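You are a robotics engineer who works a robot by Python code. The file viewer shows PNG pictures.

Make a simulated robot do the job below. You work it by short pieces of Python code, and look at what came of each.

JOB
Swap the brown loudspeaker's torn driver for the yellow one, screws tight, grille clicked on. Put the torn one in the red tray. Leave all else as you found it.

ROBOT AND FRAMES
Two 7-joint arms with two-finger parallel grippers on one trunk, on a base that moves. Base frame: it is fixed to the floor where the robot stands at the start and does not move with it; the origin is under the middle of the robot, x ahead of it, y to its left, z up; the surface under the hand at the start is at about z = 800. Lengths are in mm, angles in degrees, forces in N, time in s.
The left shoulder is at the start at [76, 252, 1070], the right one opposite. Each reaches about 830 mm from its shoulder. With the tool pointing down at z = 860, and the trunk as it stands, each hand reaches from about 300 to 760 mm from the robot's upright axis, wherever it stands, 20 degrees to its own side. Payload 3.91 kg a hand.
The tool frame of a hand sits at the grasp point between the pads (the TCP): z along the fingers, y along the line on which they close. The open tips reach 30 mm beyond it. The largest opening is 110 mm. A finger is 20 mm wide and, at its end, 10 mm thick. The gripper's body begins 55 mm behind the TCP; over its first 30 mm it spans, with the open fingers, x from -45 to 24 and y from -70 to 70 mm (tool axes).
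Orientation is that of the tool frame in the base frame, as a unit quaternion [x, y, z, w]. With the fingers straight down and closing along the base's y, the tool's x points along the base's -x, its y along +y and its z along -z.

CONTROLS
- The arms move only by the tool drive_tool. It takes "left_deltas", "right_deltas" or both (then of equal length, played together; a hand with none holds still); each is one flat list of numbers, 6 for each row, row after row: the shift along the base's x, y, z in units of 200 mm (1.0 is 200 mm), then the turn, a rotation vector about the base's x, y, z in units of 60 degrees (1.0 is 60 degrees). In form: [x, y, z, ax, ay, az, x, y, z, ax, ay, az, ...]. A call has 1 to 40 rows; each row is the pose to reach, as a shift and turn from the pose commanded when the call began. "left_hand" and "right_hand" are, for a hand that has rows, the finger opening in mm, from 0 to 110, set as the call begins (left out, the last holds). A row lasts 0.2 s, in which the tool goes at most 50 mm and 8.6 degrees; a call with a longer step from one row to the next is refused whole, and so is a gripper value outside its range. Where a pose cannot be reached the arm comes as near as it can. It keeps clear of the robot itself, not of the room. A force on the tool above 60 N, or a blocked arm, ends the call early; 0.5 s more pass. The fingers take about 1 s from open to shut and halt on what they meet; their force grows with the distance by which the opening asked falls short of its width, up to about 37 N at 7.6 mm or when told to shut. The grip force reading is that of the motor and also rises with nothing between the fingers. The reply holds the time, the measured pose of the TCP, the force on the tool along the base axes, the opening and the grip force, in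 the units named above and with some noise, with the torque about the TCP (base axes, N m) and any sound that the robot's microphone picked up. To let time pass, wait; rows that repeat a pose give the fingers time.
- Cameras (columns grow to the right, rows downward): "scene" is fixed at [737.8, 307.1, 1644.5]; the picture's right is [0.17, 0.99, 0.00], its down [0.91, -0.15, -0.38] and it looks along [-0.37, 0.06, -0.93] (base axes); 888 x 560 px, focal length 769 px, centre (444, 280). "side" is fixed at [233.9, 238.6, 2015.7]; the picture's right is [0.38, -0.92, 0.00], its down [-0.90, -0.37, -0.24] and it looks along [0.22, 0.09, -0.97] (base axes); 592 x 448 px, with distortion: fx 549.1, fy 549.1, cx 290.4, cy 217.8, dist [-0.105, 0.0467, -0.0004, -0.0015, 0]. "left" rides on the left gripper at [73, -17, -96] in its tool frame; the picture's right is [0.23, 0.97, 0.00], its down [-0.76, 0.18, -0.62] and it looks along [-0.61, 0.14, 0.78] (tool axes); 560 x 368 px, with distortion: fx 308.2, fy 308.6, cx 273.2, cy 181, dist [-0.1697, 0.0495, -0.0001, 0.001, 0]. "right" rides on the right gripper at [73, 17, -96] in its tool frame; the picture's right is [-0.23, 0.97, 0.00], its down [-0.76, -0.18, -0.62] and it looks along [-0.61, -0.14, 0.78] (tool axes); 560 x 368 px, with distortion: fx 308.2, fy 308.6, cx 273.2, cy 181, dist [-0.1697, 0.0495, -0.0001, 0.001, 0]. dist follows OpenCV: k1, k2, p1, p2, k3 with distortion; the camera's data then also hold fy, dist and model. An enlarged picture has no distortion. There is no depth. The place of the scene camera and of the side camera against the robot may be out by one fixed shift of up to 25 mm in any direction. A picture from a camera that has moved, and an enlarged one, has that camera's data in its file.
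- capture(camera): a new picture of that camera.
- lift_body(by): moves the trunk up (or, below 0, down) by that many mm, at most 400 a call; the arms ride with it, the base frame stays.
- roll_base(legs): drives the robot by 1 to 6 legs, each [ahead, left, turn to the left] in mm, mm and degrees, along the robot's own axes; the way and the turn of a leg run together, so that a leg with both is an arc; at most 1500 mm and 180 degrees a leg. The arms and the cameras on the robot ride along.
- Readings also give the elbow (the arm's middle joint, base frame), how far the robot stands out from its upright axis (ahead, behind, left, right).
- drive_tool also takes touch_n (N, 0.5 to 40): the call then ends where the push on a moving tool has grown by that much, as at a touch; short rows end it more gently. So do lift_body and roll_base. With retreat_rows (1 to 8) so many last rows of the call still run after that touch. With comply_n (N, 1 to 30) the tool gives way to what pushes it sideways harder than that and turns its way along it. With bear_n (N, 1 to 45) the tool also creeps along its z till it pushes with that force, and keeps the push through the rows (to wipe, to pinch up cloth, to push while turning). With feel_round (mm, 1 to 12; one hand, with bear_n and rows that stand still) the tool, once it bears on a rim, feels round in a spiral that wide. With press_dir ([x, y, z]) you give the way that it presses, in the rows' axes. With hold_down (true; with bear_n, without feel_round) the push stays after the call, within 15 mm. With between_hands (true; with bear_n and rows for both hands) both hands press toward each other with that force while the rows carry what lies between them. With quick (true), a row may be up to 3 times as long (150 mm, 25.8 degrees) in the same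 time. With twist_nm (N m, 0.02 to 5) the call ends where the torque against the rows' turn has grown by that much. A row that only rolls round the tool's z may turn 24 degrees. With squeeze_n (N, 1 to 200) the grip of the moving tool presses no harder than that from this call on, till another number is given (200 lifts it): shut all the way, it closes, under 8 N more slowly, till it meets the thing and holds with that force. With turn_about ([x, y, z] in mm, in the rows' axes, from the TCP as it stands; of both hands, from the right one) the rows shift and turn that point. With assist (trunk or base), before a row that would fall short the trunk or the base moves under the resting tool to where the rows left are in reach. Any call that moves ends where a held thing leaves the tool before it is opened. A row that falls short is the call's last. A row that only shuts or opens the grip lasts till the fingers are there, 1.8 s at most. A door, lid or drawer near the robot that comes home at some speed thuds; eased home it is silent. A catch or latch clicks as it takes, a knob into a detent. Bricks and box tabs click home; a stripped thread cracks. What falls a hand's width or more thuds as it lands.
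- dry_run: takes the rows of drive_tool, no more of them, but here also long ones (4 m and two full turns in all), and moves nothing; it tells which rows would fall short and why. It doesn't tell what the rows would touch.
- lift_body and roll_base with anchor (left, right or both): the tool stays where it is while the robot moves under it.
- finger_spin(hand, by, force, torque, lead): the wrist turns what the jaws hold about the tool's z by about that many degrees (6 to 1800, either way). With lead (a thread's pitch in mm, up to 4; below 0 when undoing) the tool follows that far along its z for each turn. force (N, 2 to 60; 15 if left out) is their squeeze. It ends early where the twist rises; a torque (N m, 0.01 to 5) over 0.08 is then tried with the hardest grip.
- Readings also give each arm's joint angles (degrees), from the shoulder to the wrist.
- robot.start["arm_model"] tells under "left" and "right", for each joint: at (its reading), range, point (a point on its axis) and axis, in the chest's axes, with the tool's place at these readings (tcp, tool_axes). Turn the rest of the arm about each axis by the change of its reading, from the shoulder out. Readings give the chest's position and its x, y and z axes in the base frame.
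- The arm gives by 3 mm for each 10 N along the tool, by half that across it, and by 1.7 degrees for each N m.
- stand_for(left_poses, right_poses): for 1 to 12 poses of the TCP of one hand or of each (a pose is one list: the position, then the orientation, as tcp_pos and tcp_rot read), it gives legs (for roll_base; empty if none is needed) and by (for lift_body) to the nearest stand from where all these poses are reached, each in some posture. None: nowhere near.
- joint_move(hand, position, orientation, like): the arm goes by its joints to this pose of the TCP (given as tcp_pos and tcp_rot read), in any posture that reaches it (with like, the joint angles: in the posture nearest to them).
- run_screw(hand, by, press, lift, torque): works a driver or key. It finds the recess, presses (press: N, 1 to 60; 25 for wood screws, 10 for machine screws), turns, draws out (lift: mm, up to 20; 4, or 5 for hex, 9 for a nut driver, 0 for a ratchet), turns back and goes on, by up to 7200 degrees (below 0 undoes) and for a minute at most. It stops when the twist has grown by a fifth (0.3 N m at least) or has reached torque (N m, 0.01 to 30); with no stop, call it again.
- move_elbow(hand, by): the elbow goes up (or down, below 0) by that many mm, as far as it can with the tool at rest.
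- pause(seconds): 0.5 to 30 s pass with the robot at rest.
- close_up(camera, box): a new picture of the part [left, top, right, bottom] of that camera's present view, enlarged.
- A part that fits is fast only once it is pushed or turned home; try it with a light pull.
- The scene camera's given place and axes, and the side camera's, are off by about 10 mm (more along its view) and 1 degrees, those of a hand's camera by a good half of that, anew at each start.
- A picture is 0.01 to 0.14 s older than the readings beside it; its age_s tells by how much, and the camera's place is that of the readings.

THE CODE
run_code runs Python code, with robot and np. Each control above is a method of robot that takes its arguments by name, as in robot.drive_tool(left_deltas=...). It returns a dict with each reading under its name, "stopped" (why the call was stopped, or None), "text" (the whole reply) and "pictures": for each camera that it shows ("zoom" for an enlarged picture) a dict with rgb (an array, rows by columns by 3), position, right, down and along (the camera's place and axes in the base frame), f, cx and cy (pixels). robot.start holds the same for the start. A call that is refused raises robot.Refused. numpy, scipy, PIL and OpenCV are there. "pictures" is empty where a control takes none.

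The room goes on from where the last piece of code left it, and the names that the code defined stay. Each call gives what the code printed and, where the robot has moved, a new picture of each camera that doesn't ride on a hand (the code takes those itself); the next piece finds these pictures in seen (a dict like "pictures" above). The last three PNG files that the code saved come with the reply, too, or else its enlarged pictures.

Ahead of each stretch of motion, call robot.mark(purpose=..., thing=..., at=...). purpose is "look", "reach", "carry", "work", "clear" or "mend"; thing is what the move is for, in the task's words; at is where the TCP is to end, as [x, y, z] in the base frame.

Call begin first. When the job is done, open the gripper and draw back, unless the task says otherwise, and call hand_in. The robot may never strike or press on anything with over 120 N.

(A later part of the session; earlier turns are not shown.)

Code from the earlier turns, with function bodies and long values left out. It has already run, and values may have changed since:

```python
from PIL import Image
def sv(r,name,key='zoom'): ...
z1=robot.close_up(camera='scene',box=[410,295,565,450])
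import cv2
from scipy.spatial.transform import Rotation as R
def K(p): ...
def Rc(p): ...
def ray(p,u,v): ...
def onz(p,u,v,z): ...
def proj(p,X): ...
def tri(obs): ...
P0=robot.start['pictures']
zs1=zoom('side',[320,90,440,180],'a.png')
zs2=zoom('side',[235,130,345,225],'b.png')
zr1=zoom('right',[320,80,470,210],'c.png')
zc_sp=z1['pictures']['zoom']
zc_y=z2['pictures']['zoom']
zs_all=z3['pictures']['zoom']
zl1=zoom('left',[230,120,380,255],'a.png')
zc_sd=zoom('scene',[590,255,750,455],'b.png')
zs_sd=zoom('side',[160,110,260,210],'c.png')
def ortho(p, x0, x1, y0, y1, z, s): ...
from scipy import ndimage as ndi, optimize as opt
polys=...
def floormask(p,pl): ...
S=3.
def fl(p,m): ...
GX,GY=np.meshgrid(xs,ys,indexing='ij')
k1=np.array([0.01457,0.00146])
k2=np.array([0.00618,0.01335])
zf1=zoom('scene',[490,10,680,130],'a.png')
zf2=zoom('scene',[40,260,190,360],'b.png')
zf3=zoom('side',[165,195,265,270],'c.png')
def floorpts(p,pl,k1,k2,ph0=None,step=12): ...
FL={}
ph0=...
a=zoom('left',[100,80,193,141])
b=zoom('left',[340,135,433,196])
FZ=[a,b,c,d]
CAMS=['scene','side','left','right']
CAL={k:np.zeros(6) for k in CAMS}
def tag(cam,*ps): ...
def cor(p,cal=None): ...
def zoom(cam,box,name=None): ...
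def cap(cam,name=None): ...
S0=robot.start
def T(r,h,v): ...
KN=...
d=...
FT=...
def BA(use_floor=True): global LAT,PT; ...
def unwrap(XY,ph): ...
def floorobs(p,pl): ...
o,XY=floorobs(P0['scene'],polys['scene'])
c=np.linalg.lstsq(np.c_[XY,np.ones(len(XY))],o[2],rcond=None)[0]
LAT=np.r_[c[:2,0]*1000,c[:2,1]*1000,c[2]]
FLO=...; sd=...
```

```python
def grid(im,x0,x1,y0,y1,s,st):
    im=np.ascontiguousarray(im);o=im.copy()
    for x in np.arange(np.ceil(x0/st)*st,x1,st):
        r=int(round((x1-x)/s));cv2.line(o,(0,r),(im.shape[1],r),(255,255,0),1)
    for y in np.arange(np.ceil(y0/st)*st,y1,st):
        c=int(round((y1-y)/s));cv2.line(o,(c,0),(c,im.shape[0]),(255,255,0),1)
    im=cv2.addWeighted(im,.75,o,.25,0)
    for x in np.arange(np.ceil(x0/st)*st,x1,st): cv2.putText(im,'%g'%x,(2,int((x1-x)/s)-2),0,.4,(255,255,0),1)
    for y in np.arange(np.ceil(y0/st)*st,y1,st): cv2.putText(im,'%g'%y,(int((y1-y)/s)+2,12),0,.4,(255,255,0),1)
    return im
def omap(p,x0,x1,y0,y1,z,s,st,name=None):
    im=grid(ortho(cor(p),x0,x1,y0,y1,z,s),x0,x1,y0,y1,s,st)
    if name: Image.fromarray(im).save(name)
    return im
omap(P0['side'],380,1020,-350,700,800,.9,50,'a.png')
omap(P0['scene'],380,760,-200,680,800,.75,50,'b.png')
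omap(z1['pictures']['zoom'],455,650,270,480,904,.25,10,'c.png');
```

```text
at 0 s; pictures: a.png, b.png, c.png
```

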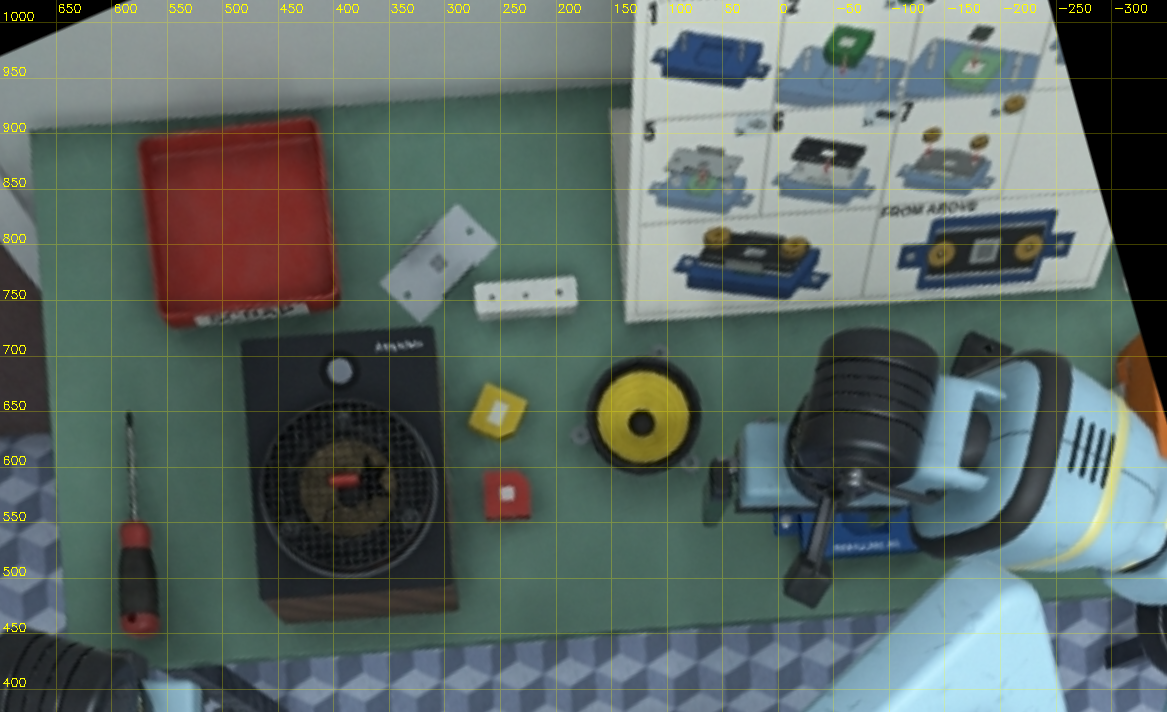

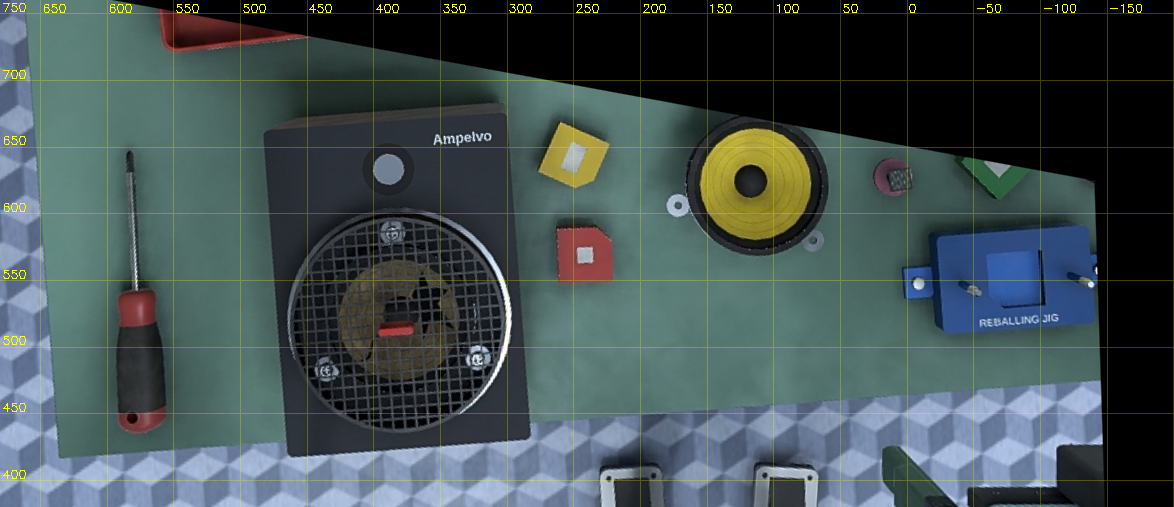

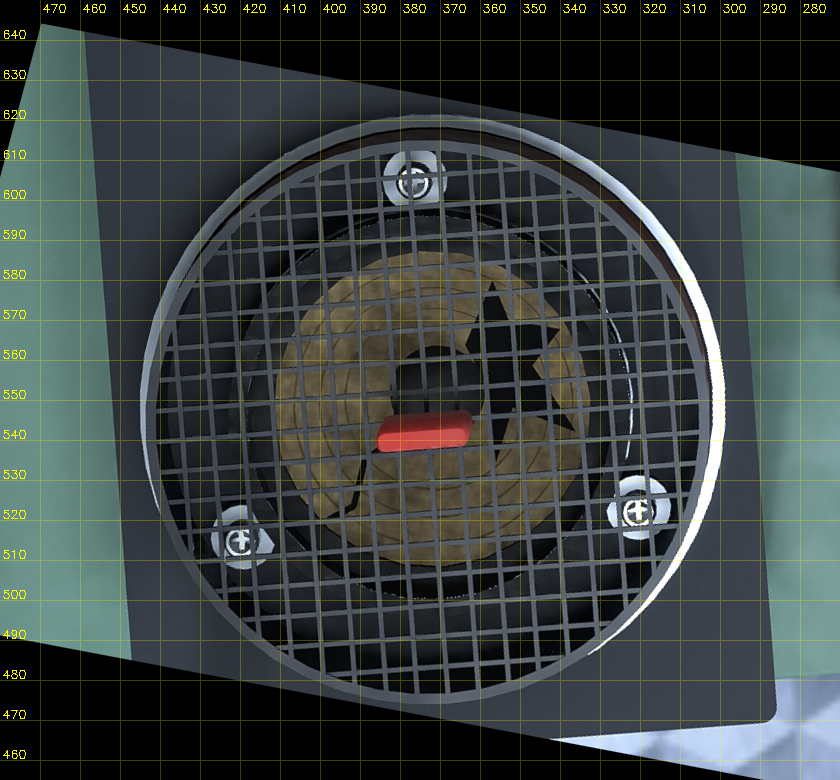

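```python
DOWN=R.from_quat([0,1,0,0])
def Rz(a): return R.from_euler('z',a,degrees=True)
def pose(p,r): return [float(v) for v in p]+[float(v) for v in r.as_quat()]
def frame(x,z):
    z=np.array(z,float);z/=np.linalg.norm(z);x=np.array(x,float);x-=z*(x@z);x/=np.linalg.norm(x)
    return R.from_matrix(np.c_[x,np.cross(z,x),z])
Hdn=frame([0,0,-1],[1,0.05,0]);Hup=frame([0,0,1],[1,0.05,0])
rp=[pose([549,372,955],Rz(4)*DOWN),pose([750,226,848],Rz(4)*DOWN),pose([633,122,875],Rz(4)*DOWN),pose([800,475,890],Rz(40)*DOWN),pose([507,150,850],Rz(4)*DOWN),pose([517,419,940],Rz(40)*DOWN)]
for H in (Hdn,Hup):
    lp=[pose([475,573,818],H),pose([524,321,1095],DOWN),pose([517,419,1095],DOWN),pose([605,376,1095],DOWN)]
    print(robot.stand_for(left_poses=lp,right_poses=rp)['text'])
    print(robot.stand_for(left_poses=lp,right_poses=rp[:3]+rp[4:])['text'])
AM=S0['arm_model']
def fk(h,q,chest,full=False):
    m=AM[h];Rt=np.eye(3);t=np.zeros(3);pts=[];axs=[]
    for i in range(7):
        a=np.array(m['axis'][i]);a=a/np.linalg.norm(a);p=np.array(m['point'][i])
        pts.append(Rt@p+t);axs.append(Rt@a)
        Ri=R.from_rotvec(a*np.radians(q[i]-m['at'][i])).as_matrix()
        t=Rt@(p-Ri@p)+t;Rt=Rt@Ri
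    cp,cR=chest
    P=cp+cR@(Rt@np.array(m['tcp'])+t);O=cR@Rt@np.array(m['tool_axes']).T
    if full: return P,O,np.array(pts)@cR.T+cp,np.array(axs)@cR.T
    return P,O
def chest_of(r): return np.array(r['chest position']),np.array(r['chest axes']).T
for h in ('left','right'): print(fk(h,S0[h+'_joint angles'],chest_of(S0),True))
```

```text
legs: None
by: None
legs: None
by: None
legs: None
by: None
legs: None
by: None
(array([ 334.73,  496.21, 1047.93]), array([[-1., -0.,  0.],
       [-0.,  1.,  0.],
       [-0.,  0., -1.]]), array([[  76.6 ,  181.6 , 1069.17],
       [  76.6 ,  251.6 , 1069.17],
       [  55.76,  342.97, 1103.62],
       [  35.8 ,  559.4 , 1192.51],
       [ 135.84,  556.97, 1215.9 ],
       [ 334.42,  496.01, 1237.94],
       [ 334.56,  496.07, 1182.97]]), array([[ 0.  , -1.  ,  0.  ],
       [ 0.86,  0.  ,  0.52],
       [ 0.21, -0.91, -0.35],
       [ 0.22,  0.39, -0.9 ],
       [-0.95,  0.29, -0.11],
       [-0.29, -0.96, -0.  ],
       [-0.  , -0.  ,  1.  ]]))
(array([ 498.06,   31.24, 1046.94]), array([[-1., -0., -0.],
       [-0.,  1., -0.],
       [ 0., -0., -1.]]), array([[  76.6 , -182.4 , 1069.17],
       [  76.6 , -252.4 , 1069.17],
       [ 175.4 , -257.45, 1082.71],
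       [ 405.91, -241.03, 1124.57],
       [ 455.19, -158.81, 1161.78],
       [ 498.14,   31.29, 1236.92],
       [ 498.12,   31.28, 1181.94]]), array([[ 0.  , -1.  ,  0.  ],
       [ 0.14,  0.  , -0.99],
       [ 0.99, -0.05,  0.14],
       [-0.15, -0.34,  0.93],
       [ 0.21,  0.91,  0.36],
       [-0.98,  0.22,  0.  ],
       [-0.  , -0.  , -1.  ]]))
at 0 s; pictures: scene, side
```

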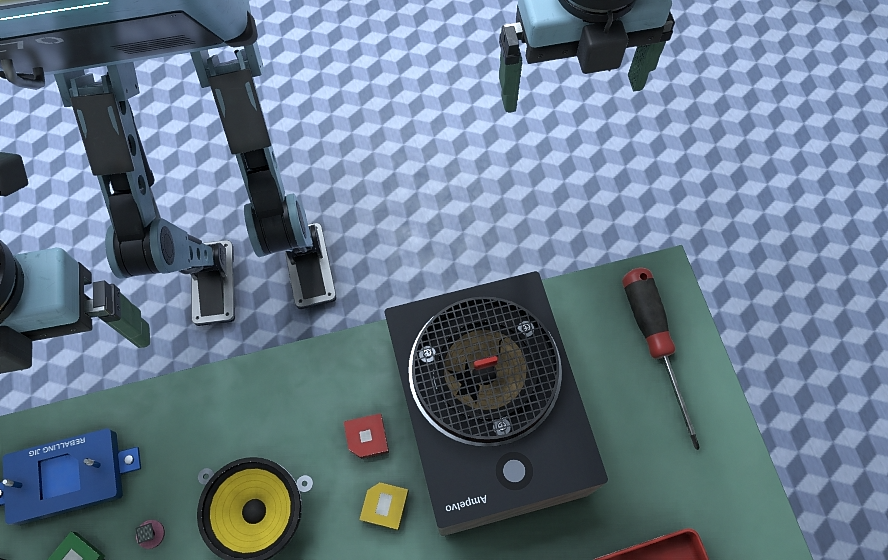

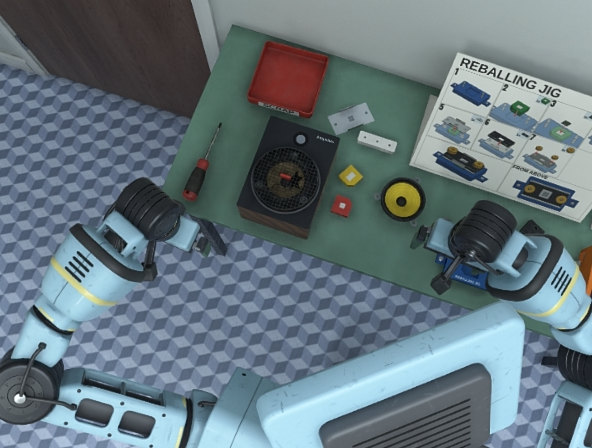

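```python
print('right all',robot.stand_for(right_poses=rp)['text'])
print('right no tray',robot.stand_for(right_poses=rp[:3]+rp[4:])['text'])
print('left screws',robot.stand_for(left_poses=lp[1:])['text'])
for H in (Hdn,Hup):
    print('left sd',robot.stand_for(left_poses=[pose([475,573,818],H)])['text'])
    print('left all',robot.stand_for(left_poses=[pose([475,573,818],H)]+lp[1:])['text'])
def ik(h,P,Rr,chest,q0,n=60,center=0.0):
    m=AM[h];lo,hi=np.array(m['range']).T;q=np.array(q0,float);Rm=Rr.as_matrix()
    for it in range(n):
        p,O,pts,ax=fk(h,q,chest,True)
        e=np.r_[(P-p)/300,R.from_matrix(Rm@O.T).as_rotvec()]
        J=np.r_[np.cross(ax,p-pts).T/300,ax.T]
        Ji=J.T@np.linalg.inv(J@J.T+1e-3*np.eye(6))
        dq=Ji@e
        if center and it<n-8:
            u=(q-(lo+hi)/2)/((hi-lo)/2);dq+=(np.eye(7)-Ji@J)@(-center*u**7)
        elif np.abs(e).max()<1e-4: break
        dq*=min(1,.4/max(np.abs(dq).max(),1e-9))
        q=np.clip(q+np.degrees(dq),lo,hi)
    p,O,pts,ax=fk(h,q,chest,True)
    return q,np.linalg.norm(P-p)+np.degrees(R.from_matrix(Rm@O.T).magnitude()),np.minimum(q-lo,hi-q).min(),pts[3]
c0=chest_of(S0)
for bx,by in [(100,300),(160,330),(200,380)]:
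    ch=(c0[0]+[bx,by,0],c0[1]);print('base',bx,by)
    for h,ps in (('right',rp),('left',lp[1:]+[pose([475,573,818],Hdn),pose([475,573,818],Hup)])):
        for p in ps:
            q,e,mg,el=ik(h,np.array(p[:3]),R.from_quat(p[3:]),ch,S0[h+'_joint angles'],center=.5);print(h,p[:3],q.round(),round(e,1),round(mg),el.round())
```

```text
right all legs: [[150.0, 525.0, 0.0], [0.0, 0.0, 15.0]]
by: 0.0
right no tray legs: [[150.0, 225.0, 0.0], [0.0, 0.0, 15.0]]
by: 0.0
left screws legs: [[75.0, 0.0, 0.0]]
by: 0.0
left sd legs: []
by: 0.0
left all legs: [[75.0, 0.0, 0.0]]
by: 0.0
left sd legs: []
by: 0.0
left all legs: [[75.0, 0.0, 0.0]]
by: 0.0
base 100 300
right [549.0, 372.0, 955.0] [136.   2. -94.  89. -75.  87. -98.] 0.0 25 [ 500.   67. 1152.]
right [750.0, 226.0, 848.0] [ 121.    8.  -96.   52.  -87.   85. -140.] 0.0 30 [ 510.   33. 1063.]
right [633.0, 122.0, 875.0] [ 126.   38.  -97.   99.  -87.   85. -123.] 0.0 30 [ 458. -131. 1088.]
right [800.0, 475.0, 890.0] [ 123.  -23.  -88.    2.  -92.   89. -172.] 192.6 0 [ 471.  205. 1074.]
right [507.0, 150.0, 850.0] [ 124.   41.  -98.  126.  -93.   84. -100.] 0.0 18 [ 446. -151. 1074.]
right [517.0, 419.0, 940.0] [ 134.   -6.  -92.   87.  -77.   87. -128.] 0.0 17 [ 497.  111. 1138.]
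left [524.0, 321.0, 1095.0] [-24. 147.  87. 100. 123. -92.  82.] 110.3 0 [ 422.  708. 1234.]
left [517.0, 419.0, 1095.0] [-19. 147.  82. 108. 125. -93.  74.] 2.1 0 [ 408.  708. 1253.]
left [605.0, 376.0, 1095.0] [-27. 147.  84.  88. 118. -97.  67.] 93.3 0 [ 432.  708. 1218.]
left [475.0, 573.0, 818.0] [ 36.  66. -69. 140. -68. -79. 103.] 0.0 4 [200. 845. 911.]
left [475.0, 573.0, 818.0] [ -66.  132.   26.  141.  -53. -115.  -56.] 27.5 0 [ 405.  789. 1011.]
base 160 330
right [549.0, 372.0, 955.0] [137.   8. -92. 105. -75.  86. -87.] 0.0 29 [ 559.   64. 1157.]
right [750.0, 226.0, 848.0] [ 123.   21.  -97.   78.  -88.   84. -127.] 0.0 31 [ 558.  -13. 1071.]
right [633.0, 122.0, 875.0] [ 126.   47.  -96.  114.  -89.   86. -117.] 0.0 29 [ 483. -147. 1085.]
right [800.0, 475.0, 890.0] [ 123.  -23.  -90.    2.  -89.   90. -172.] 160.6 0 [ 531.  235. 1075.]
right [507.0, 150.0, 850.0] [123.  49. -98. 139. -95.  85. -94.] 0.0 5 [ 476. -156. 1069.]
right [517.0, 419.0, 940.0] [ 135.   -1.  -91.  103.  -77.   86. -117.] 0.0 22 [ 560.  114. 1147.]
left [524.0, 321.0, 1095.0] [-20. 147.  89. 108. 128. -88.  91.] 124.4 0 [ 470.  738. 1251.]
left [517.0, 419.0, 1095.0] [-17. 147.  86. 116. 129. -90.  85.] 16.5 0 [ 460.  738. 1263.]
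left [605.0, 376.0, 1095.0] [-25. 147.  86.  98. 122. -94.  77.] 91.5 0 [ 484.  738. 1231.]
left [475.0, 573.0, 818.0] [ 19.  60. -64. 144. -81. -79.  96.] 0.0 0 [208. 856. 880.]
left [475.0, 573.0, 818.0] [ -66.  137.   31.  144.  -70. -115.  -77.] 141.2 0 [ 483.  799. 1010.]
base 200 380
right [549.0, 372.0, 955.0] [137.  16. -90. 120. -75.  86. -80.] 0.0 24 [ 593.   67. 1158.]
right [750.0, 226.0, 848.0] [ 123.   32.  -97.   93.  -89.   83. -123.] 0.0 32 [ 574.  -25. 1073.]
right [633.0, 122.0, 875.0] [ 125.   59.  -94.  124.  -90.   88. -120.] 0.0 20 [ 474. -142. 1077.]
right [800.0, 475.0, 890.0] [ 124.  -17.  -92.   35.  -86.   90. -168.] 0.0 4 [ 587.  252. 1079.]
right [507.0, 150.0, 850.0] [119.  63. -95. 144. -97.  87. -98.] 29.5 0 [ 455. -155. 1059.]
right [517.0, 419.0, 940.0] [ 136.    6.  -90.  118.  -77.   85. -109.] 0.0 26 [ 601.  123. 1151.]
left [524.0, 321.0, 1095.0] [-17. 147.  90. 109. 131. -83.  98.] 172.1 0 [ 499.  788. 1264.]
left [517.0, 419.0, 1095.0] [-15. 147.  89. 118. 132. -86.  94.] 62.8 0 [ 494.  788. 1269.]
left [605.0, 376.0, 1095.0] [-23. 147.  88. 102. 125. -90.  86.] 131.3 0 [ 519.  788. 1238.]
left [475.0, 573.0, 818.0] [ 12.  48. -67. 143. -92. -77.  88.] 0.0 1 [204. 861. 837.]
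left [475.0, 573.0, 818.0] [ -66.  147.   32.  109.  122. -115.   96.] 331.0 0 [ 558.  800. 1005.]
at 0 s; pictures: scene, side
```

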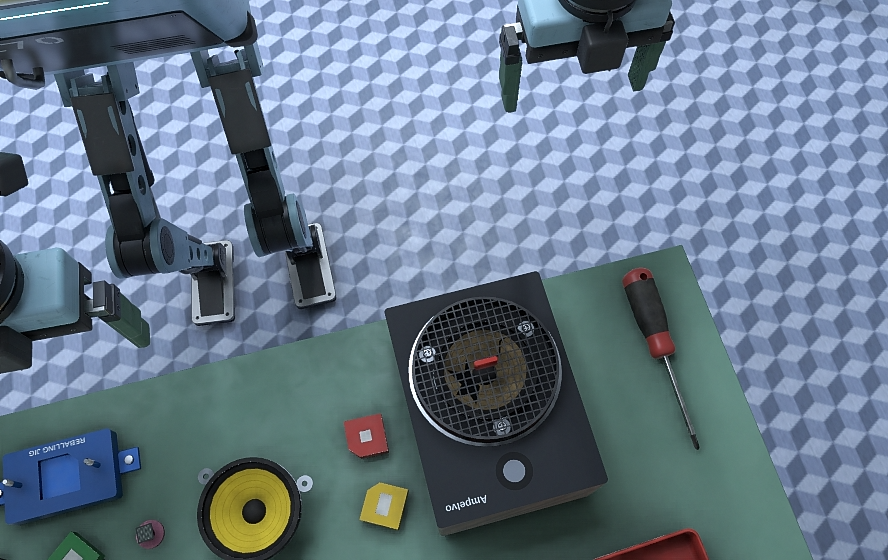

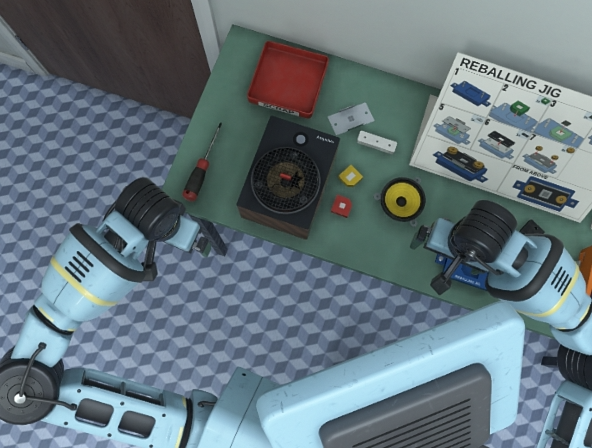

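```python
def rot_(a,t):
    Kx=np.array([[0,-a[2],a[1]],[a[2],0,-a[0]],[-a[1],a[0],0]]);return np.eye(3)+np.sin(t)*Kx+(1-np.cos(t))*Kx@Kx
AMN={h:(np.array(AM[h]['axis'])/np.linalg.norm(AM[h]['axis'],axis=1)[:,None],np.array(AM[h]['point'])) for h in AM}
def fk(h,q,chest,full=False):
    m=AM[h];Rt=np.eye(3);t=np.zeros(3);pts=[];axs=[]
    for i in range(7):
        a=AMN[h][0][i];p=AMN[h][1][i]
        pts.append(Rt@p+t);axs.append(Rt@a)
        Ri=rot_(a,np.radians(q[i]-m['at'][i]))
        t=Rt@(p-Ri@p)+t;Rt=Rt@Ri
    cp,cR=chest
    P=cp+cR@(Rt@np.array(m['tcp'])+t);O=cR@Rt@np.array(m['tool_axes']).T
    if full: return P,O,np.array(pts)@cR.T+cp,np.array(axs)@cR.T
    return P,O
def chest_at(bx,by,th): M=Rz(th).as_matrix(); return (M@c0[0]+[bx,by,0],M@c0[1])
qR=[125,20,-92,90,-85,85,-50];qL=[140,30,-90,100,100,-100,0];qLs=[-20,40,0,120,100,20,0]
RP={'tab':([549,372,955],4),'blk':([746,256,850],-50),'yel':([633,122,875],-50),'tray':([803,473,875],-20),'park':([507,150,850],-50),'B':([517,419,940],-56)}
LP={'A':[524,321,1090],'B':[517,419,1090],'C':[605,376,1090]}
for bx,by,th in [(150,250,15),(170,330,10),(190,330,10),(170,350,10),(150,380,10),(180,380,4),(150,420,4),(130,400,12),(150,330,20),(120,360,20)]:
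    ch=chest_at(bx,by,th);s=''
    for n,(p,y) in RP.items():
        q,e,mg,el=ik('right',np.array(p),Rz(y)*DOWN,ch,qR,30,.5);s+=' %s:%d/%d(q4 %d)'%(n,e,mg,q[3])
    for n,p in LP.items():
        q,e,mg,el=ik('left',np.array(p),Rz(-60)*DOWN,ch,qL,30,.5);s+=' L%s:%d/%d'%(n,e,mg)
    s+=str(q.round())
    q,e,mg,el=ik('left',np.array([475,573,818]),Hdn,ch,qLs,40,.5);s+=' sd:%d/%d'%(e,mg)+str(q.round())
    print(bx,by,th,s)
```

```text
150 250 15  tab:0/28(q4 104) blk:0/31(q4 85) yel:0/20(q4 123) tray:46/0(q4 2) park:5/0(q4 144) B:0/26(q4 99) LA:0/16 LB:0/15 LC:0/15[ 148.   12.  -87.   85.  115. -100.    1.] sd:0/5[  8.  51. -30. 138. 113.  40. -87.]
170 330 10  tab:0/27(q4 116) blk:0/31(q4 92) yel:0/18(q4 125) tray:0/8(q4 24) park:38/0(q4 144) B:0/30(q4 113) LA:0/16 LB:0/16 LC:0/15[148.   8. -85.  88. 116. -99.  13.] sd:0/1[ -2.  36. -33. 142. 102.  40. -97.]
190 330 10  tab:0/24(q4 119) blk:0/31(q4 97) yel:0/13(q4 130) tray:0/14(q4 40) park:63/0(q4 144) B:0/27(q4 116) LA:0/17 LB:0/16 LC:0/16[148.   9. -83.  92. 117. -99.  17.] sd:0/0[ -9.  34. -30. 143.  96.  37. -93.]
170 350 10  tab:0/24(q4 119) blk:0/31(q4 94) yel:0/17(q4 126) tray:0/15(q4 36) park:43/0(q4 144) B:0/26(q4 117) LA:0/17 LB:0/16 LC:0/15[148.   4. -84.  85. 116. -99.  14.] sd:0/2[  -1.   33.  -36.  141.  101.   41. -100.]
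150 380 10  tab:0/23(q4 120) blk:0/30(q4 91) yel:0/22(q4 121) tray:0/18(q4 36) park:21/0(q4 144) B:0/24(q4 119) LA:0/15 LB:0/16 LC:0/15[148.  -2. -85.  76. 115. -99.  11.] sd:0/5[   7.   29.  -43.  139.  104.   45. -106.]
180 380 4  tab:0/23(q4 120) blk:0/31(q4 91) yel:0/21(q4 122) tray:0/11(q4 34) park:26/0(q4 144) B:0/25(q4 118) LA:0/17 LB:0/16 LC:0/16[148.   7. -84.  90. 116. -99.  22.] sd:0/1[ -9.  28. -36. 142.  89.  43. -96.]
150 420 4  tab:0/23(q4 120) blk:0/30(q4 85) yel:0/26(q4 115) tray:0/13(q4 29) park:0/1(q4 142) B:0/23(q4 120) LA:0/15 LB:0/16 LC:0/15[148.  -1. -86.  77. 115. -99.  16.] sd:0/5[   2.   23.  -44.  138.   95.   47. -106.]
130 400 12  tab:0/21(q4 122) blk:0/30(q4 89) yel:0/25(q4 118) tray:0/24(q4 38) park:5/0(q4 144) B:0/22(q4 121) LA:0/9 LB:0/16 LC:0/12[ 148.  -10.  -86.   64.  114. -100.    5.] sd:0/8[  16.   26.  -50.  135.  108.   49. -110.]
150 330 20  tab:0/20(q4 123) blk:0/30(q4 99) yel:0/13(q4 130) tray:0/28(q4 48) park:69/0(q4 144) B:0/23(q4 120) LA:0/13 LB:0/16 LC:0/15[ 148.   -7.  -85.   70.  114. -100.    1.] sd:0/7[  23.   38.  -51.  137.  116.   45. -104.]
120 360 20  tab:0/20(q4 123) blk:0/29(q4 94) yel:0/20(q4 123) tray:0/27(q4 43) park:33/0(q4 144) B:0/22(q4 121) LA:0/6 LB:0/16 LC:0/6[ 148.  -16.  -86.   55.  113. -101.   -6.] sd:0/11[  31.   32.  -57.  132.  119.   50. -108.]
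at 0 s; pictures: none, as the robot has not moved
```

```python
za=zoom('scene',[580,240,728,333]);zb=zoom('scene',[590,320,738,413]);zc=zoom('scene',[610,370,758,463])
ims=[omap(p,405,665,535,615,815,.3,10) for p in (zc_sd,zs_sd,zl1)]
Image.fromarray(np.hstack(ims)).save('a.png')
ze=zoom('left',[230,95,380,190])
ims=[omap(p,400,450,500,660,800,.2,10) for p in (za,zf3,ze)]
Image.fromarray(np.vstack(ims)).save('b.png')
def ctri(obs): return tri([(cor(p),u,v) for p,u,v in obs])
print(ctri([(zc_sd,508.5,504),(zs_sd,336.5,82),(zl1,212,319)]))
print(ctri([(zc_sd,523,545),(zs_sd,347,58),(zl1,209,333)]))
```

```text
(array([632.85, 580.16, 808.59]), [0.2, 0.5, 0.4])
(array([648.13, 581.71, 806.56]), [0.3, 0.7, 0.7])
at 0 s; pictures: a.png, b.png
```

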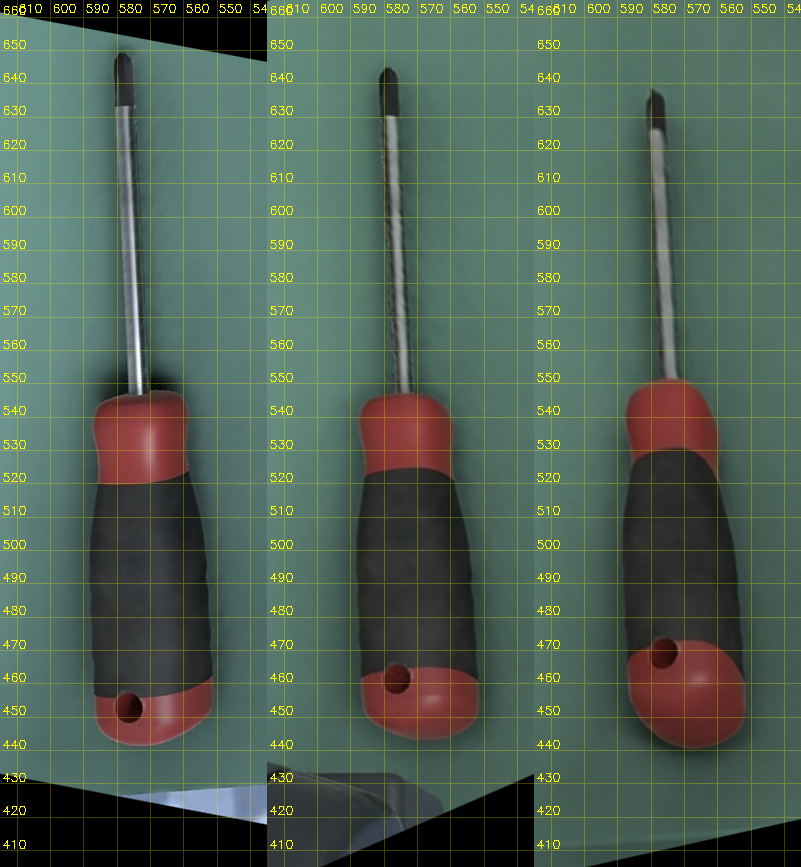

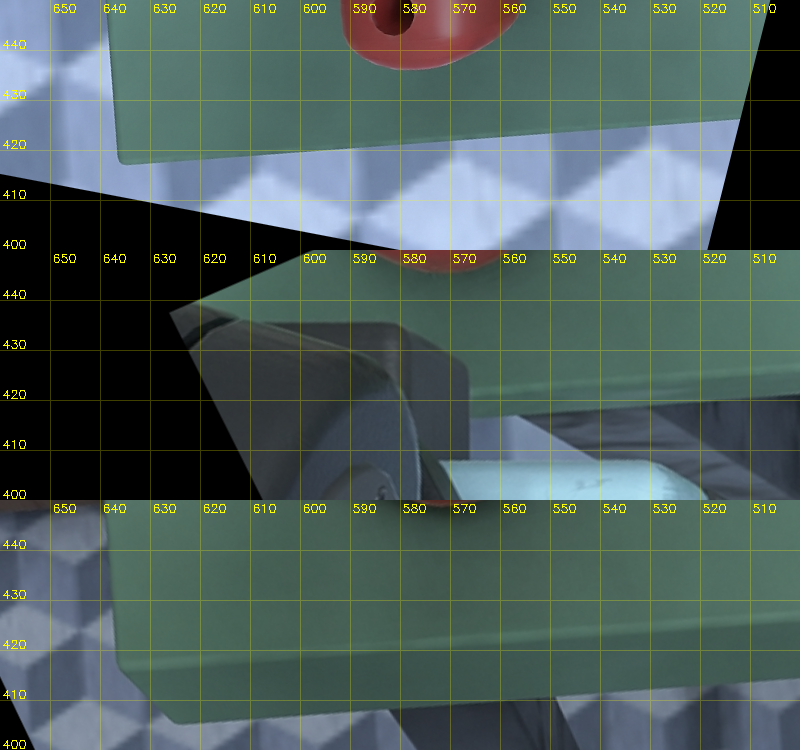

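```python
LAST=S0
def meas(h,r=None):
    r=r or LAST; return np.array(r[h+'_tcp_pos'],float),R.from_quat(r[h+'_tcp_rot'])
CMD={h:meas(h) for h in ('left','right')}
def lerp(a,b,t): return (a[0]+(b[0]-a[0])*t, R.from_rotvec((b[1]*a[1].inv()).as_rotvec()*t)*a[1])
def cost(a,b,v,w): return max(np.linalg.norm(b[0]-a[0])/v,np.degrees((b[1]*a[1].inv()).magnitude())/w)
def dense(start,wps,blend):
    W=[start]
    for p,r in wps: W.append((np.array(p,float),W[-1][1] if r is None else r))
    out=[W[0]];cur=W[0]
    for i in range(1,len(W)):
        if i<len(W)-1:
            l0=np.linalg.norm(W[i][0]-W[i-1][0])+1e-6;l1=np.linalg.norm(W[i+1][0]-W[i][0])+1e-6
            a=lerp(W[i],W[i-1],min(.5,blend/l0));b=lerp(W[i],W[i+1],min(.5,blend/l1))
            out+=[lerp(cur,a,t) for t in np.linspace(0,1,12)[1:]]
            out+=[lerp(lerp(a,W[i],t),lerp(W[i],b,t),t) for t in np.linspace(0,1,12)[1:]];cur=b
        else: out+=[lerp(cur,W[i],t) for t in np.linspace(0,1,12)[1:]]
    return out
def sample(D,v,w,n=None):
    s=np.r_[0,np.cumsum([cost(a,b,v,w)+1e-9 for a,b in zip(D,D[1:])])]
    def prof(n):
        i=np.arange(n);return np.minimum(1,np.minimum((i+1)/2.5,(n-i)/3.5))
    if n is None:
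        n=1
        while prof(n).sum()<s[-1]: n+=1
        return n
    u=np.cumsum(prof(n));u=u/u[-1]*s[-1];o=[]
    for x in u:
        j=min(np.searchsorted(s,x),len(s)-1);o.append(lerp(D[j-1],D[j],min(1,(x-s[j-1])/(s[j]-s[j-1]))))
    return o
def rows(start,ps): return [float(x) for p,r in ps for x in np.r_[(p-start[0])/200,np.degrees((r*start[1].inv()).as_rotvec())/60]]
def plan(left=None,right=None,v=40,w=8,blend=30,hold=0):
    Ds={h:dense(CMD[h],x,blend) for h,x in (('left',left),('right',right)) if x}
    n=max(sample(D,v,w) for D in Ds.values())
    PS={h:sample(D,v,w,n) for h,D in Ds.items()}
    PS={h:p+[p[-1]]*hold for h,p in PS.items()}
    return {h+'_deltas':rows(CMD[h],p) for h,p in PS.items()},PS
def yawtilt(r):
    e=(r*DOWN.inv());z=r.apply([0,0,1]);x=e.apply([1,0,0])
    return 'yaw %.1f z(%.3f %.3f %.3f)'%(np.degrees(np.arctan2(x[1],x[0])),*z)
def show(r,hs=('left','right')):
    print('t',r.get('time_s'),'stopped:',r['stopped'],{k:v for k,v in r.items() if k not in S0})
    for h in hs: print(h,r[h+'_tcp_pos'],yawtilt(meas(h,r)[1]),'F',r[h+'_ft_force'],'T',r[h+'_ft_torque'],'open',r[h+'_opening'],'grip',r[h+'_grip_force'],'q',np.round(r[h+'_joint angles']).astype(int).tolist(),'el',np.round(r[h+'_elbow']).tolist())
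def go(left=None,right=None,v=40,w=8,blend=30,hold=0,**kw):
    global LAST
    a,PS=plan(left,right,v,w,blend,hold)
    r=robot.drive_tool(**a,**kw);LAST=r
    free=not r['stopped'] and not any(k in kw for k in ('bear_n','comply_n'))
    for h in PS:
        CMD[h]=PS[h][-1] if free and np.linalg.norm(meas(h)[0]-PS[h][-1][0])<8 else meas(h)
    show(r,list(PS));return r
def dry(left=None,right=None,**kw):
    a,PS=plan(left,right,**kw);print('rows',len(list(PS.values())[0]),robot.dry_run(**a)['text'])
def sync(r,hs=('left','right')):
    global LAST
    LAST=r
    for h in hs: CMD[h]=meas(h)
    show(r,hs);return r
def mark(p,t,at): robot.mark(purpose=p,thing=t,at=[float(x) for x in at])
sdz=np.array([np.cos(np.radians(3.1)),np.sin(np.radians(3.1)),-np.tan(np.radians(3.7))]);sdz/=np.linalg.norm(sdz)
HS=frame([0,0,-1],sdz);SDP=np.array([474,571.9,818.])
dry(left=[(SDP+[-30,-1.5,45],HS)])
a,PS=plan(left=[(SDP+[-30,-1.5,45],HS),(SDP,HS)]);q=S0['left_joint angles']
for p,r in PS['left']:
    q,e,mg,el=ik('left',p,r,c0,q,30);print(p.round(),q.round(),round(e,1),el.round())
```

```text
rows 13 every row is in reach
[ 337.  498. 1042.] [ 67. 114. -20. 117. 114. -93.  17.] 0.0 [  28.  560. 1188.]
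[ 345.  503. 1029.] [ 73. 115. -28. 119. 111. -85.  16.] 0.0 [  13.  560. 1180.]
[ 356.  510. 1011.] [ 80. 117. -38. 122. 107. -74.  16.] 0.0 [  -5.  558. 1175.]
[366. 517. 994.] [ 84. 119. -47. 125. 102. -63.  15.] 0.0 [ -22.  554. 1171.]
[376. 524. 977.] [ 87. 120. -55. 127.  96. -50.  16.] 0.0 [ -34.  551. 1167.]
[386. 531. 960.] [ 89. 121. -63. 129.  88. -38.  19.] 0.0 [ -41.  550. 1162.]
[396. 538. 943.] [ 90. 121. -72. 129.  76. -26.  26.] 0.0 [ -43.  552. 1153.]
[406. 545. 926.] [ 98. 119. -84. 128.  56. -18.  39.] 0.0 [ -45.  557. 1126.]
[417. 552. 909.] [ 116.  118. -102.  126.   35.  -14.   51.] 0.0 [ -51.  560. 1076.]
[427. 559. 892.] [ 137.  119. -122.  122.   19.  -11.   57.] 0.0 [ -56.  554. 1016.]
[438. 566. 873.] [ 157.  125. -138.  117.    8.   -5.   57.] 0.0 [-53. 536. 951.]
[455. 571. 846.] [ 170.  130. -147.  110.    3.    1.   54.] 9.1 [-40. 516. 901.]
[468. 572. 827.] [ 170.  131. -147.  106.    3.    2.   51.] 41.8 [-41. 514. 899.]
[474. 572. 818.] [ 170.  131. -147.  104.    6.    3.   48.] 58.0 [-42. 513. 899.]
at 0 s; pictures: scene, side
```

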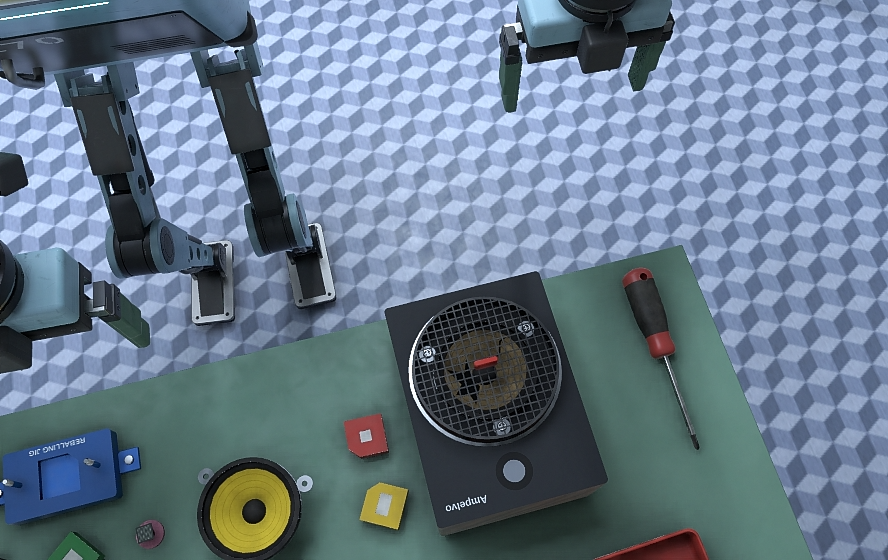

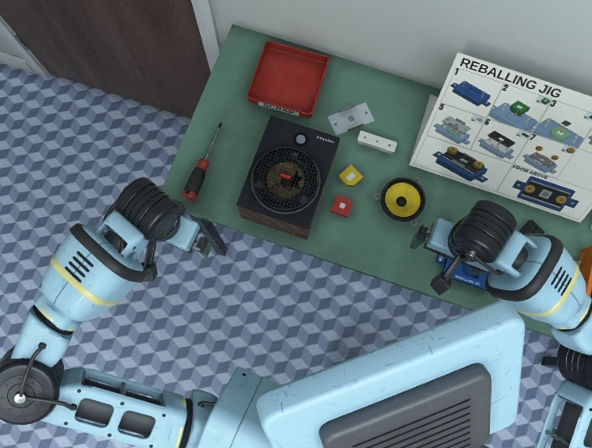

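```python
dry(left=[(SDP+[-30,-1.5,45],HS),(SDP,HS)])
PRE=SDP+[-30,-1.5,40]
for q0 in [[30,50,0,120,90,0,-60],[60,70,-30,120,100,30,-60],[70,85,-50,120,100,40,-60],[10,30,20,120,90,0,-60],[40,60,-20,120,120,20,-90]]:
    for p in (PRE,SDP):
        q,e,mg,el=ik('left',p,HS,c0,q0,40);print(q.round(),round(e,1),el.round());q0=q
```

```text
rows 14 left hand would fall short: row 12, 13, 14 (row 12: joint 1, 3 at its end (1 is at the shoulder); short by 8.0 mm and 1.0 degrees; another posture of the arm reaches the last pose; with assist the robot looks for a place from which the rows are in reach)
[-10.  47.  35. 112.  99.  -3. -42.] 0.0 [-49. 508. 895.]
[  5.  39.  29. 104. 100. -12. -55.] 0.0 [-11. 472. 834.]
[ 20. 108. -49. 112. 110.  61. -11.] 0.0 [ 112.  575. 1143.]
[ 19.  96. -40. 104. 106.  52. -15.] 0.0 [ 102.  585. 1078.]
[ 47. 103. -69. 112. 106.  52. -15.] 0.0 [  74.  582. 1119.]
[ 47.  94. -66. 104. 105.  49. -16.] 0.0 [  89.  585. 1068.]
[-10.  46.  36. 112.  96.  -4. -41.] 0.0 [-48. 505. 890.]
[  5.  39.  29. 104. 100. -12. -55.] 0.0 [-11. 472. 834.]
[-11.  48.  35. 112. 103.  -2. -46.] 0.0 [-49. 510. 899.]
[  5.  40.  29. 104. 102. -11. -56.] 0.0 [-12. 476. 838.]
at 0 s; pictures: scene, side
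```

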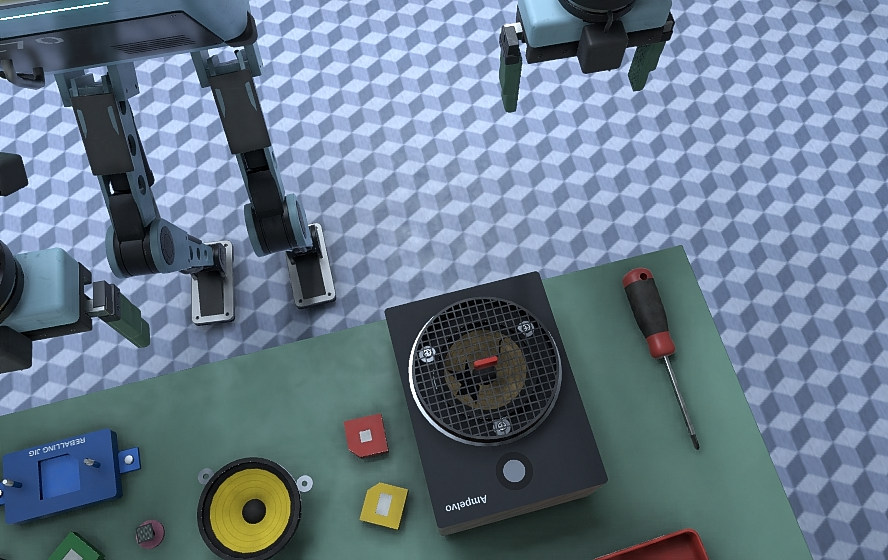

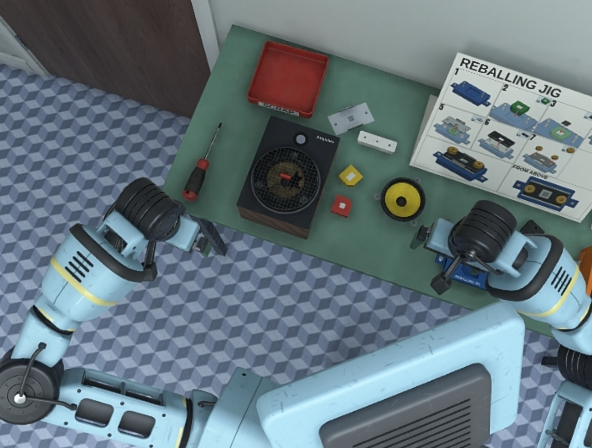

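```python
PRE=SDP+[-45,-2.4,42]
qpre,e,mg,el=ik('left',PRE,HS,c0,[35,72,-25,116,105,25,-30],40);print(qpre,e,el)
def jpath(h,q1,ch=None,q0=None,tip=0):
    q0=np.array(LAST[h+'_joint angles'] if q0 is None else q0);ch=ch or chest_of(LAST)
    for t in np.linspace(0,1,11):
        p,O,pts,ax=fk(h,q0+(q1-q0)*t,ch,True);print(p.round(),O[:,2],'el',pts[3].round(),(p+O[:,2]*tip).round() if tip else '')
jpath('left',qpre)
```

```text
[ 10.17 112.81 -46.06 113.88 111.72  68.78  -8.3 ] 0.0031235853162795753 [ 136.1   566.72 1162.9 ]
[ 335.  496. 1048.] [ 0.  0. -1.] el [  36.  559. 1193.] 
[ 378.  487. 1011.] [ 0.14 -0.08 -0.99] el [  48.  560. 1194.] 
[415. 482. 976.] [ 0.28 -0.15 -0.95] el [  59.  561. 1194.] 
[446. 480. 946.] [ 0.42 -0.19 -0.89] el [  71.  562. 1193.] 
[469. 483. 919.] [ 0.55 -0.21 -0.81] el [  82.  563. 1191.] 
[484. 491. 897.] [ 0.67 -0.21 -0.71] el [  92.  563. 1188.] 
[491. 503. 879.] [ 0.78 -0.18 -0.6 ] el [ 102.  564. 1185.] 
[489. 518. 866.] [ 0.87 -0.13 -0.48] el [ 112.  565. 1180.] 
[477. 535. 858.] [ 0.94 -0.07 -0.35] el [ 121.  565. 1175.] 
[457. 553. 856.] [ 0.98 -0.01 -0.21] el [ 129.  566. 1169.] 
[429. 570. 860.] [ 1.    0.05 -0.06] el [ 136.  567. 1163.]
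at 0 s; pictures: none, as the robot has not moved
```

```python
def ikl(h,P,Rr,ch,like,wt=None):
    lo,hi=np.array(AM[h]['range']).T;Rm=Rr.as_matrix();like=np.array(like,float);wt=np.ones(7) if wt is None else np.array(wt)
    def f(q):
        p,O=fk(h,q,ch);return np.r_[P-p,np.degrees(R.from_matrix(Rm@O.T).as_rotvec())*3,.01*wt*(q-like)]
    s=opt.least_squares(f,np.clip(like,lo+1,hi-1),bounds=(lo,hi));q=s.x
    return q,np.linalg.norm(s.fun[:6]),fk(h,q,ch,True)[2][3]
PRE=SDP+[-80,-4.3,42]
for like in ([0,60,10,120,105,15,-35],[-20,80,0,120,105,35,-25]):
    q,e,el=ikl('left',PRE,HS,c0,like);print(q.round(),e,el);jpath('left',q)
ch=chest_at(145,415,5)
q,e,el=ikl('left',SDP+[-30,0,45],HS,ch,[2,30,-44,138,95,47,-100]);print(q.round(),e,el);jpath('left',q,ch)
```

```text
[-37.  54.  44. 117.  79.  16. -13.] 0.009965524091541549 [-81.4  533.91 985.73]
[ 335.  496. 1048.] [ 0.  0. -1.] el [  36.  559. 1193.] 
[ 388.  469. 1010.] [ 0.13 -0.08 -0.99] el [  69.  570. 1170.] 
[431. 440. 974.] [ 0.25 -0.2  -0.95] el [  93.  578. 1140.] 
[464. 415. 942.] [ 0.36 -0.31 -0.88] el [ 106.  582. 1105.] 
[487. 399. 916.] [ 0.48 -0.41 -0.77] el [ 107.  584. 1069.] 
[501. 395. 894.] [ 0.61 -0.46 -0.65] el [  95.  583. 1034.] 
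[506. 407. 877.] [ 0.73 -0.45 -0.52] el [  73.  579. 1004.] 
[498. 434. 863.] [ 0.84 -0.38 -0.39] el [ 41. 572. 983.] 
[478. 473. 854.] [ 0.93 -0.25 -0.28] el [  3. 562. 971.] 
[443. 520. 852.] [ 0.98 -0.1  -0.17] el [-39. 550. 972.] 
[394. 568. 860.] [ 1.    0.05 -0.06] el [-81. 534. 986.] 
[-44.  58.  45. 117.  84.  21. -16.] 0.005563870758676234 [ -72.03  544.58 1008.4 ]
[ 335.  496. 1048.] [ 0.  0. -1.] el [  36.  559. 1193.] 
[ 389.  468. 1009.] [ 0.12 -0.09 -0.99] el [  70.  569. 1172.] 
[431. 438. 972.] [ 0.24 -0.21 -0.95] el [  94.  577. 1144.] 
[464. 411. 939.] [ 0.35 -0.33 -0.88] el [ 107.  582. 1111.] 
[486. 394. 912.] [ 0.47 -0.42 -0.77] el [ 108.  584. 1076.] 
[500. 391. 889.] [ 0.6  -0.47 -0.65] el [  97.  584. 1043.] 
[504. 403. 872.] [ 0.72 -0.46 -0.52] el [  75.  581. 1015.] 
[496. 431. 858.] [ 0.83 -0.39 -0.39] el [ 44. 576. 996.] 
[476. 471. 849.] [ 0.93 -0.26 -0.28] el [  7. 568. 988.] 
[441. 519. 849.] [ 0.98 -0.1  -0.17] el [-33. 558. 992.] 
[394. 568. 860.] [ 1.    0.05 -0.06] el [ -72.  545. 1008.] 
[  -8.   14.  -42.  144.   91.   39. -114.] 17.75221440706444 [  2.11 714.29 802.79]
[ 435.  938. 1048.] [ 0.  0. -1.] el [ 132.  975. 1193.] 
[481. 892. 962.] [ 0.06 -0.19 -0.98] el [ 168.  996. 1145.] 
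[506. 828. 886.] [ 0.11 -0.4  -0.91] el [ 194. 1006. 1088.] 
[512. 754. 830.] [ 0.17 -0.61 -0.78] el [ 206. 1004. 1026.] 
[505. 678. 797.] [ 0.25 -0.77 -0.59] el [204. 990. 965.] 
[493. 611. 787.] [ 0.36 -0.86 -0.36] el [188. 964. 907.] 
[482. 560. 796.] [ 0.5  -0.85 -0.14] el [160. 929. 859.] 
[474. 530. 816.] [ 0.68 -0.74  0.04] el [124. 884. 822.] 
[469. 524. 836.] [ 0.84 -0.52  0.14] el [ 83. 832. 800.] 
[462. 538. 850.] [ 0.97 -0.23  0.12] el [ 41. 775. 794.] 
[447. 566. 853.] [1.   0.09 0.  ] el [  2. 714. 803.]
at 0 s; pictures: none, as the robot has not moved
```

```python
PRE=SDP+[-35,-1.9,42]
def sim(h,wps,ch=None,q=None,pr=False,**kw):
    a,PS=plan(**{h:wps},**kw);q=np.array(LAST[h+'_joint angles']) if q is None else q;ch=ch or chest_of(LAST)
    for p,r in PS[h]:
        q,e,mg,el=ik(h,p,r,ch,q,30)
        if pr: print(p.round(),q.round(),round(e,1),el.round())
    print('  sim end',q.round(),round(e,1),el.round())
cands={
'yaw':[([410,530,930],frame([-1,0,-1],[.67,-.21,-.71])),(PRE,HS),(SDP,HS)],
'yaw2':[([400,530,940],frame([-1,0,-1],[.62,-.35,-.71])),(PRE,HS),(SDP,HS)],
'fwd':[([450,560,950],frame([-1,0,-1],[.4,0,-.9])),(PRE,HS),(SDP,HS)],
'fwdyaw':[([450,560,930],frame([-1,0,-1],[.45,-.15,-.87])),(PRE,HS),(SDP,HS)],
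'down':[([420,560,910],frame([-1,0,-1],[.3,0,-.95])),(PRE,HS),(SDP,HS)],
}
for n,c in cands.items():
    print(n);dry(left=c);sim('left',c)
```

```text
yaw
rows 15 every row is in reach
  sim end [  86.   94. -102.  104.  104.   46.  -17.] 0.0 [  79.  586. 1059.]
yaw2
rows 15 left hand would fall short: row 13, 14, 15 (row 13: joint 1, 3 at its end (1 is at the shoulder); short by 6.0 mm and 1.0 degrees; another posture of the arm reaches the last pose; with assist the robot looks for a place from which the rows are in reach)
  sim end [ 170.  133. -147.  104.  133.   -4.  -82.] 63.0 [-48. 505. 891.]
fwd
rows 15 every row is in reach
  sim end [ 170.  131. -147.  104.   -4.    3.   57.] 58.3 [-43. 512. 898.]
fwdyaw
rows 15 every row is in reach
  sim end [ 47.  94. -66. 104. 105.  49. -16.] 0.0 [  90.  585. 1068.]
down
rows 16 left hand would fall short: row 14 (row 14: joint 1, 3 at its end (1 is at the shoulder); short by 6.0 mm and 2.0 degrees; another posture of the arm reaches the last pose; with assist the robot looks for a place from which the rows are in reach)
  sim end [ 170.  131. -147.  104.   -2.    3.   56.] 58.3 [-43. 512. 898.]
at 0 s; pictures: scene, side
```

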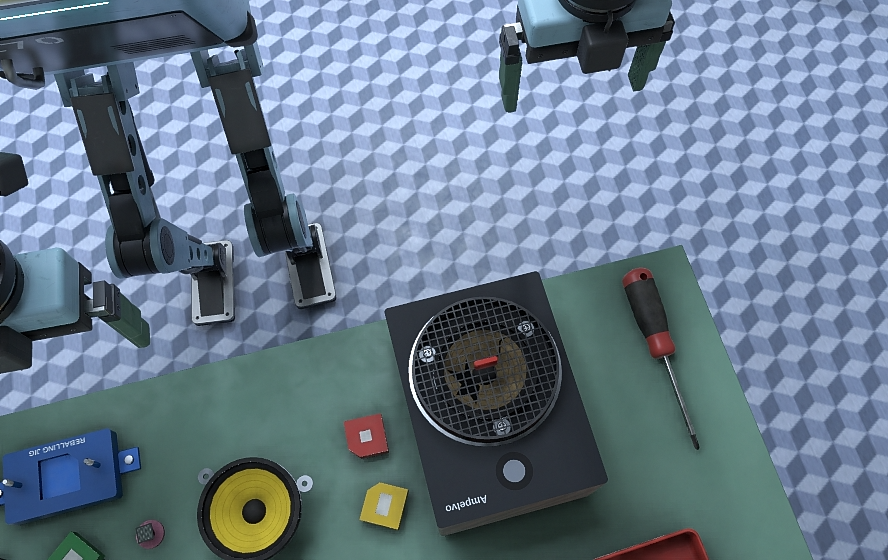

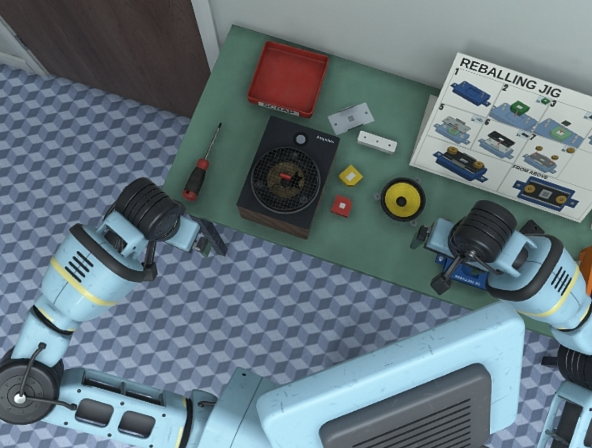

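```python
mark('reach','screwdriver',SDP)
PRE=SDP+[-14,-.8,32]
c=[([450,560,925],frame([-1,0,-1],[.45,-.15,-.87])),(PRE,HS)]
a,PS=plan(left=c+[(SDP,HS)]);t=robot.dry_run(**a)['text'];print(t)
if 'every row' in t:
    r=go(left=c,left_hand=56);print(r['text'])
    zA=zoom('scene',[560,200,750,340],'a.png');zB=zoom('side',[150,140,260,240],'b.png');cap('left','c.png')
    for z in (zA,zB): print(proj(cor(z),[T(r,'left',[-10,s*r['left_opening']/2,30]) for s in (-1,1)]))
```

```text
every row is in reach
t 4.0 stopped: None {"left joints allow a turn about the tool's z of": [160.0, -180.0]}
left [459.9, 570.8, 850.1] yaw 4.0 z(0.996 0.054 -0.066) F [0.1, -0.1, -0.9] T [0.03, -0.02, 0.01] open 55.8 grip 0.1 q [47, 100, -66, 109, 107, 50, -16] el [80.0, 584.0, 1103.0]
time_s: 4.0
left_tcp_pos: [459.9, 570.8, 850.1]
left_tcp_rot: [-0.02, 0.73, 0.018, 0.683]
left_ft_force: [0.1, -0.1, -0.9]
left_ft_torque: [0.03, -0.02, 0.01]
left_opening: 55.8
left_grip_force: 0.1
left_joint angles: [46.9, 100.2, -66.0, 109.3, 107.3, 49.8, -15.8]
left_elbow: [80.5, 583.6, 1103.1]
right_tcp_pos: [498.3, 31.2, 1047.7]
right_tcp_rot: [0.0, 1.0, 0.0, 0.001]
right_ft_force: [0.4, -0.2, 0.0]
right_ft_torque: [0.01, 0.0, 0.02]
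right_opening: 109.9
right_grip_force: 0.1
right_joint angles: [129.7, 2.9, -70.4, 78.1, -86.1, 111.1, -102.8]
right_elbow: [404.7, -242.1, 1125.8]
left joints allow a turn about the tool's z of: [160.0, -180.0]
trunk travel left (down, up): [-333.0, 181.0]
robot x, y, heading: [-1.2, 0.9, 0.2]
stands out: [542.0, 310.0, 649.0, 318.0]
chest position: [59.7, -0.4, 1079.2]
chest axes: [[0.8498, 0.0, -0.5272], [0.0, 1.0, 0.0], [0.5272, 0.0, 0.8498]]
[[358.44 400.93]
 [559.8  353.81]]
[[289.53 178.5 ]
 [184.65 140.62]]
at 4 s; pictures: scene, side, a.png, b.png, c.png
```

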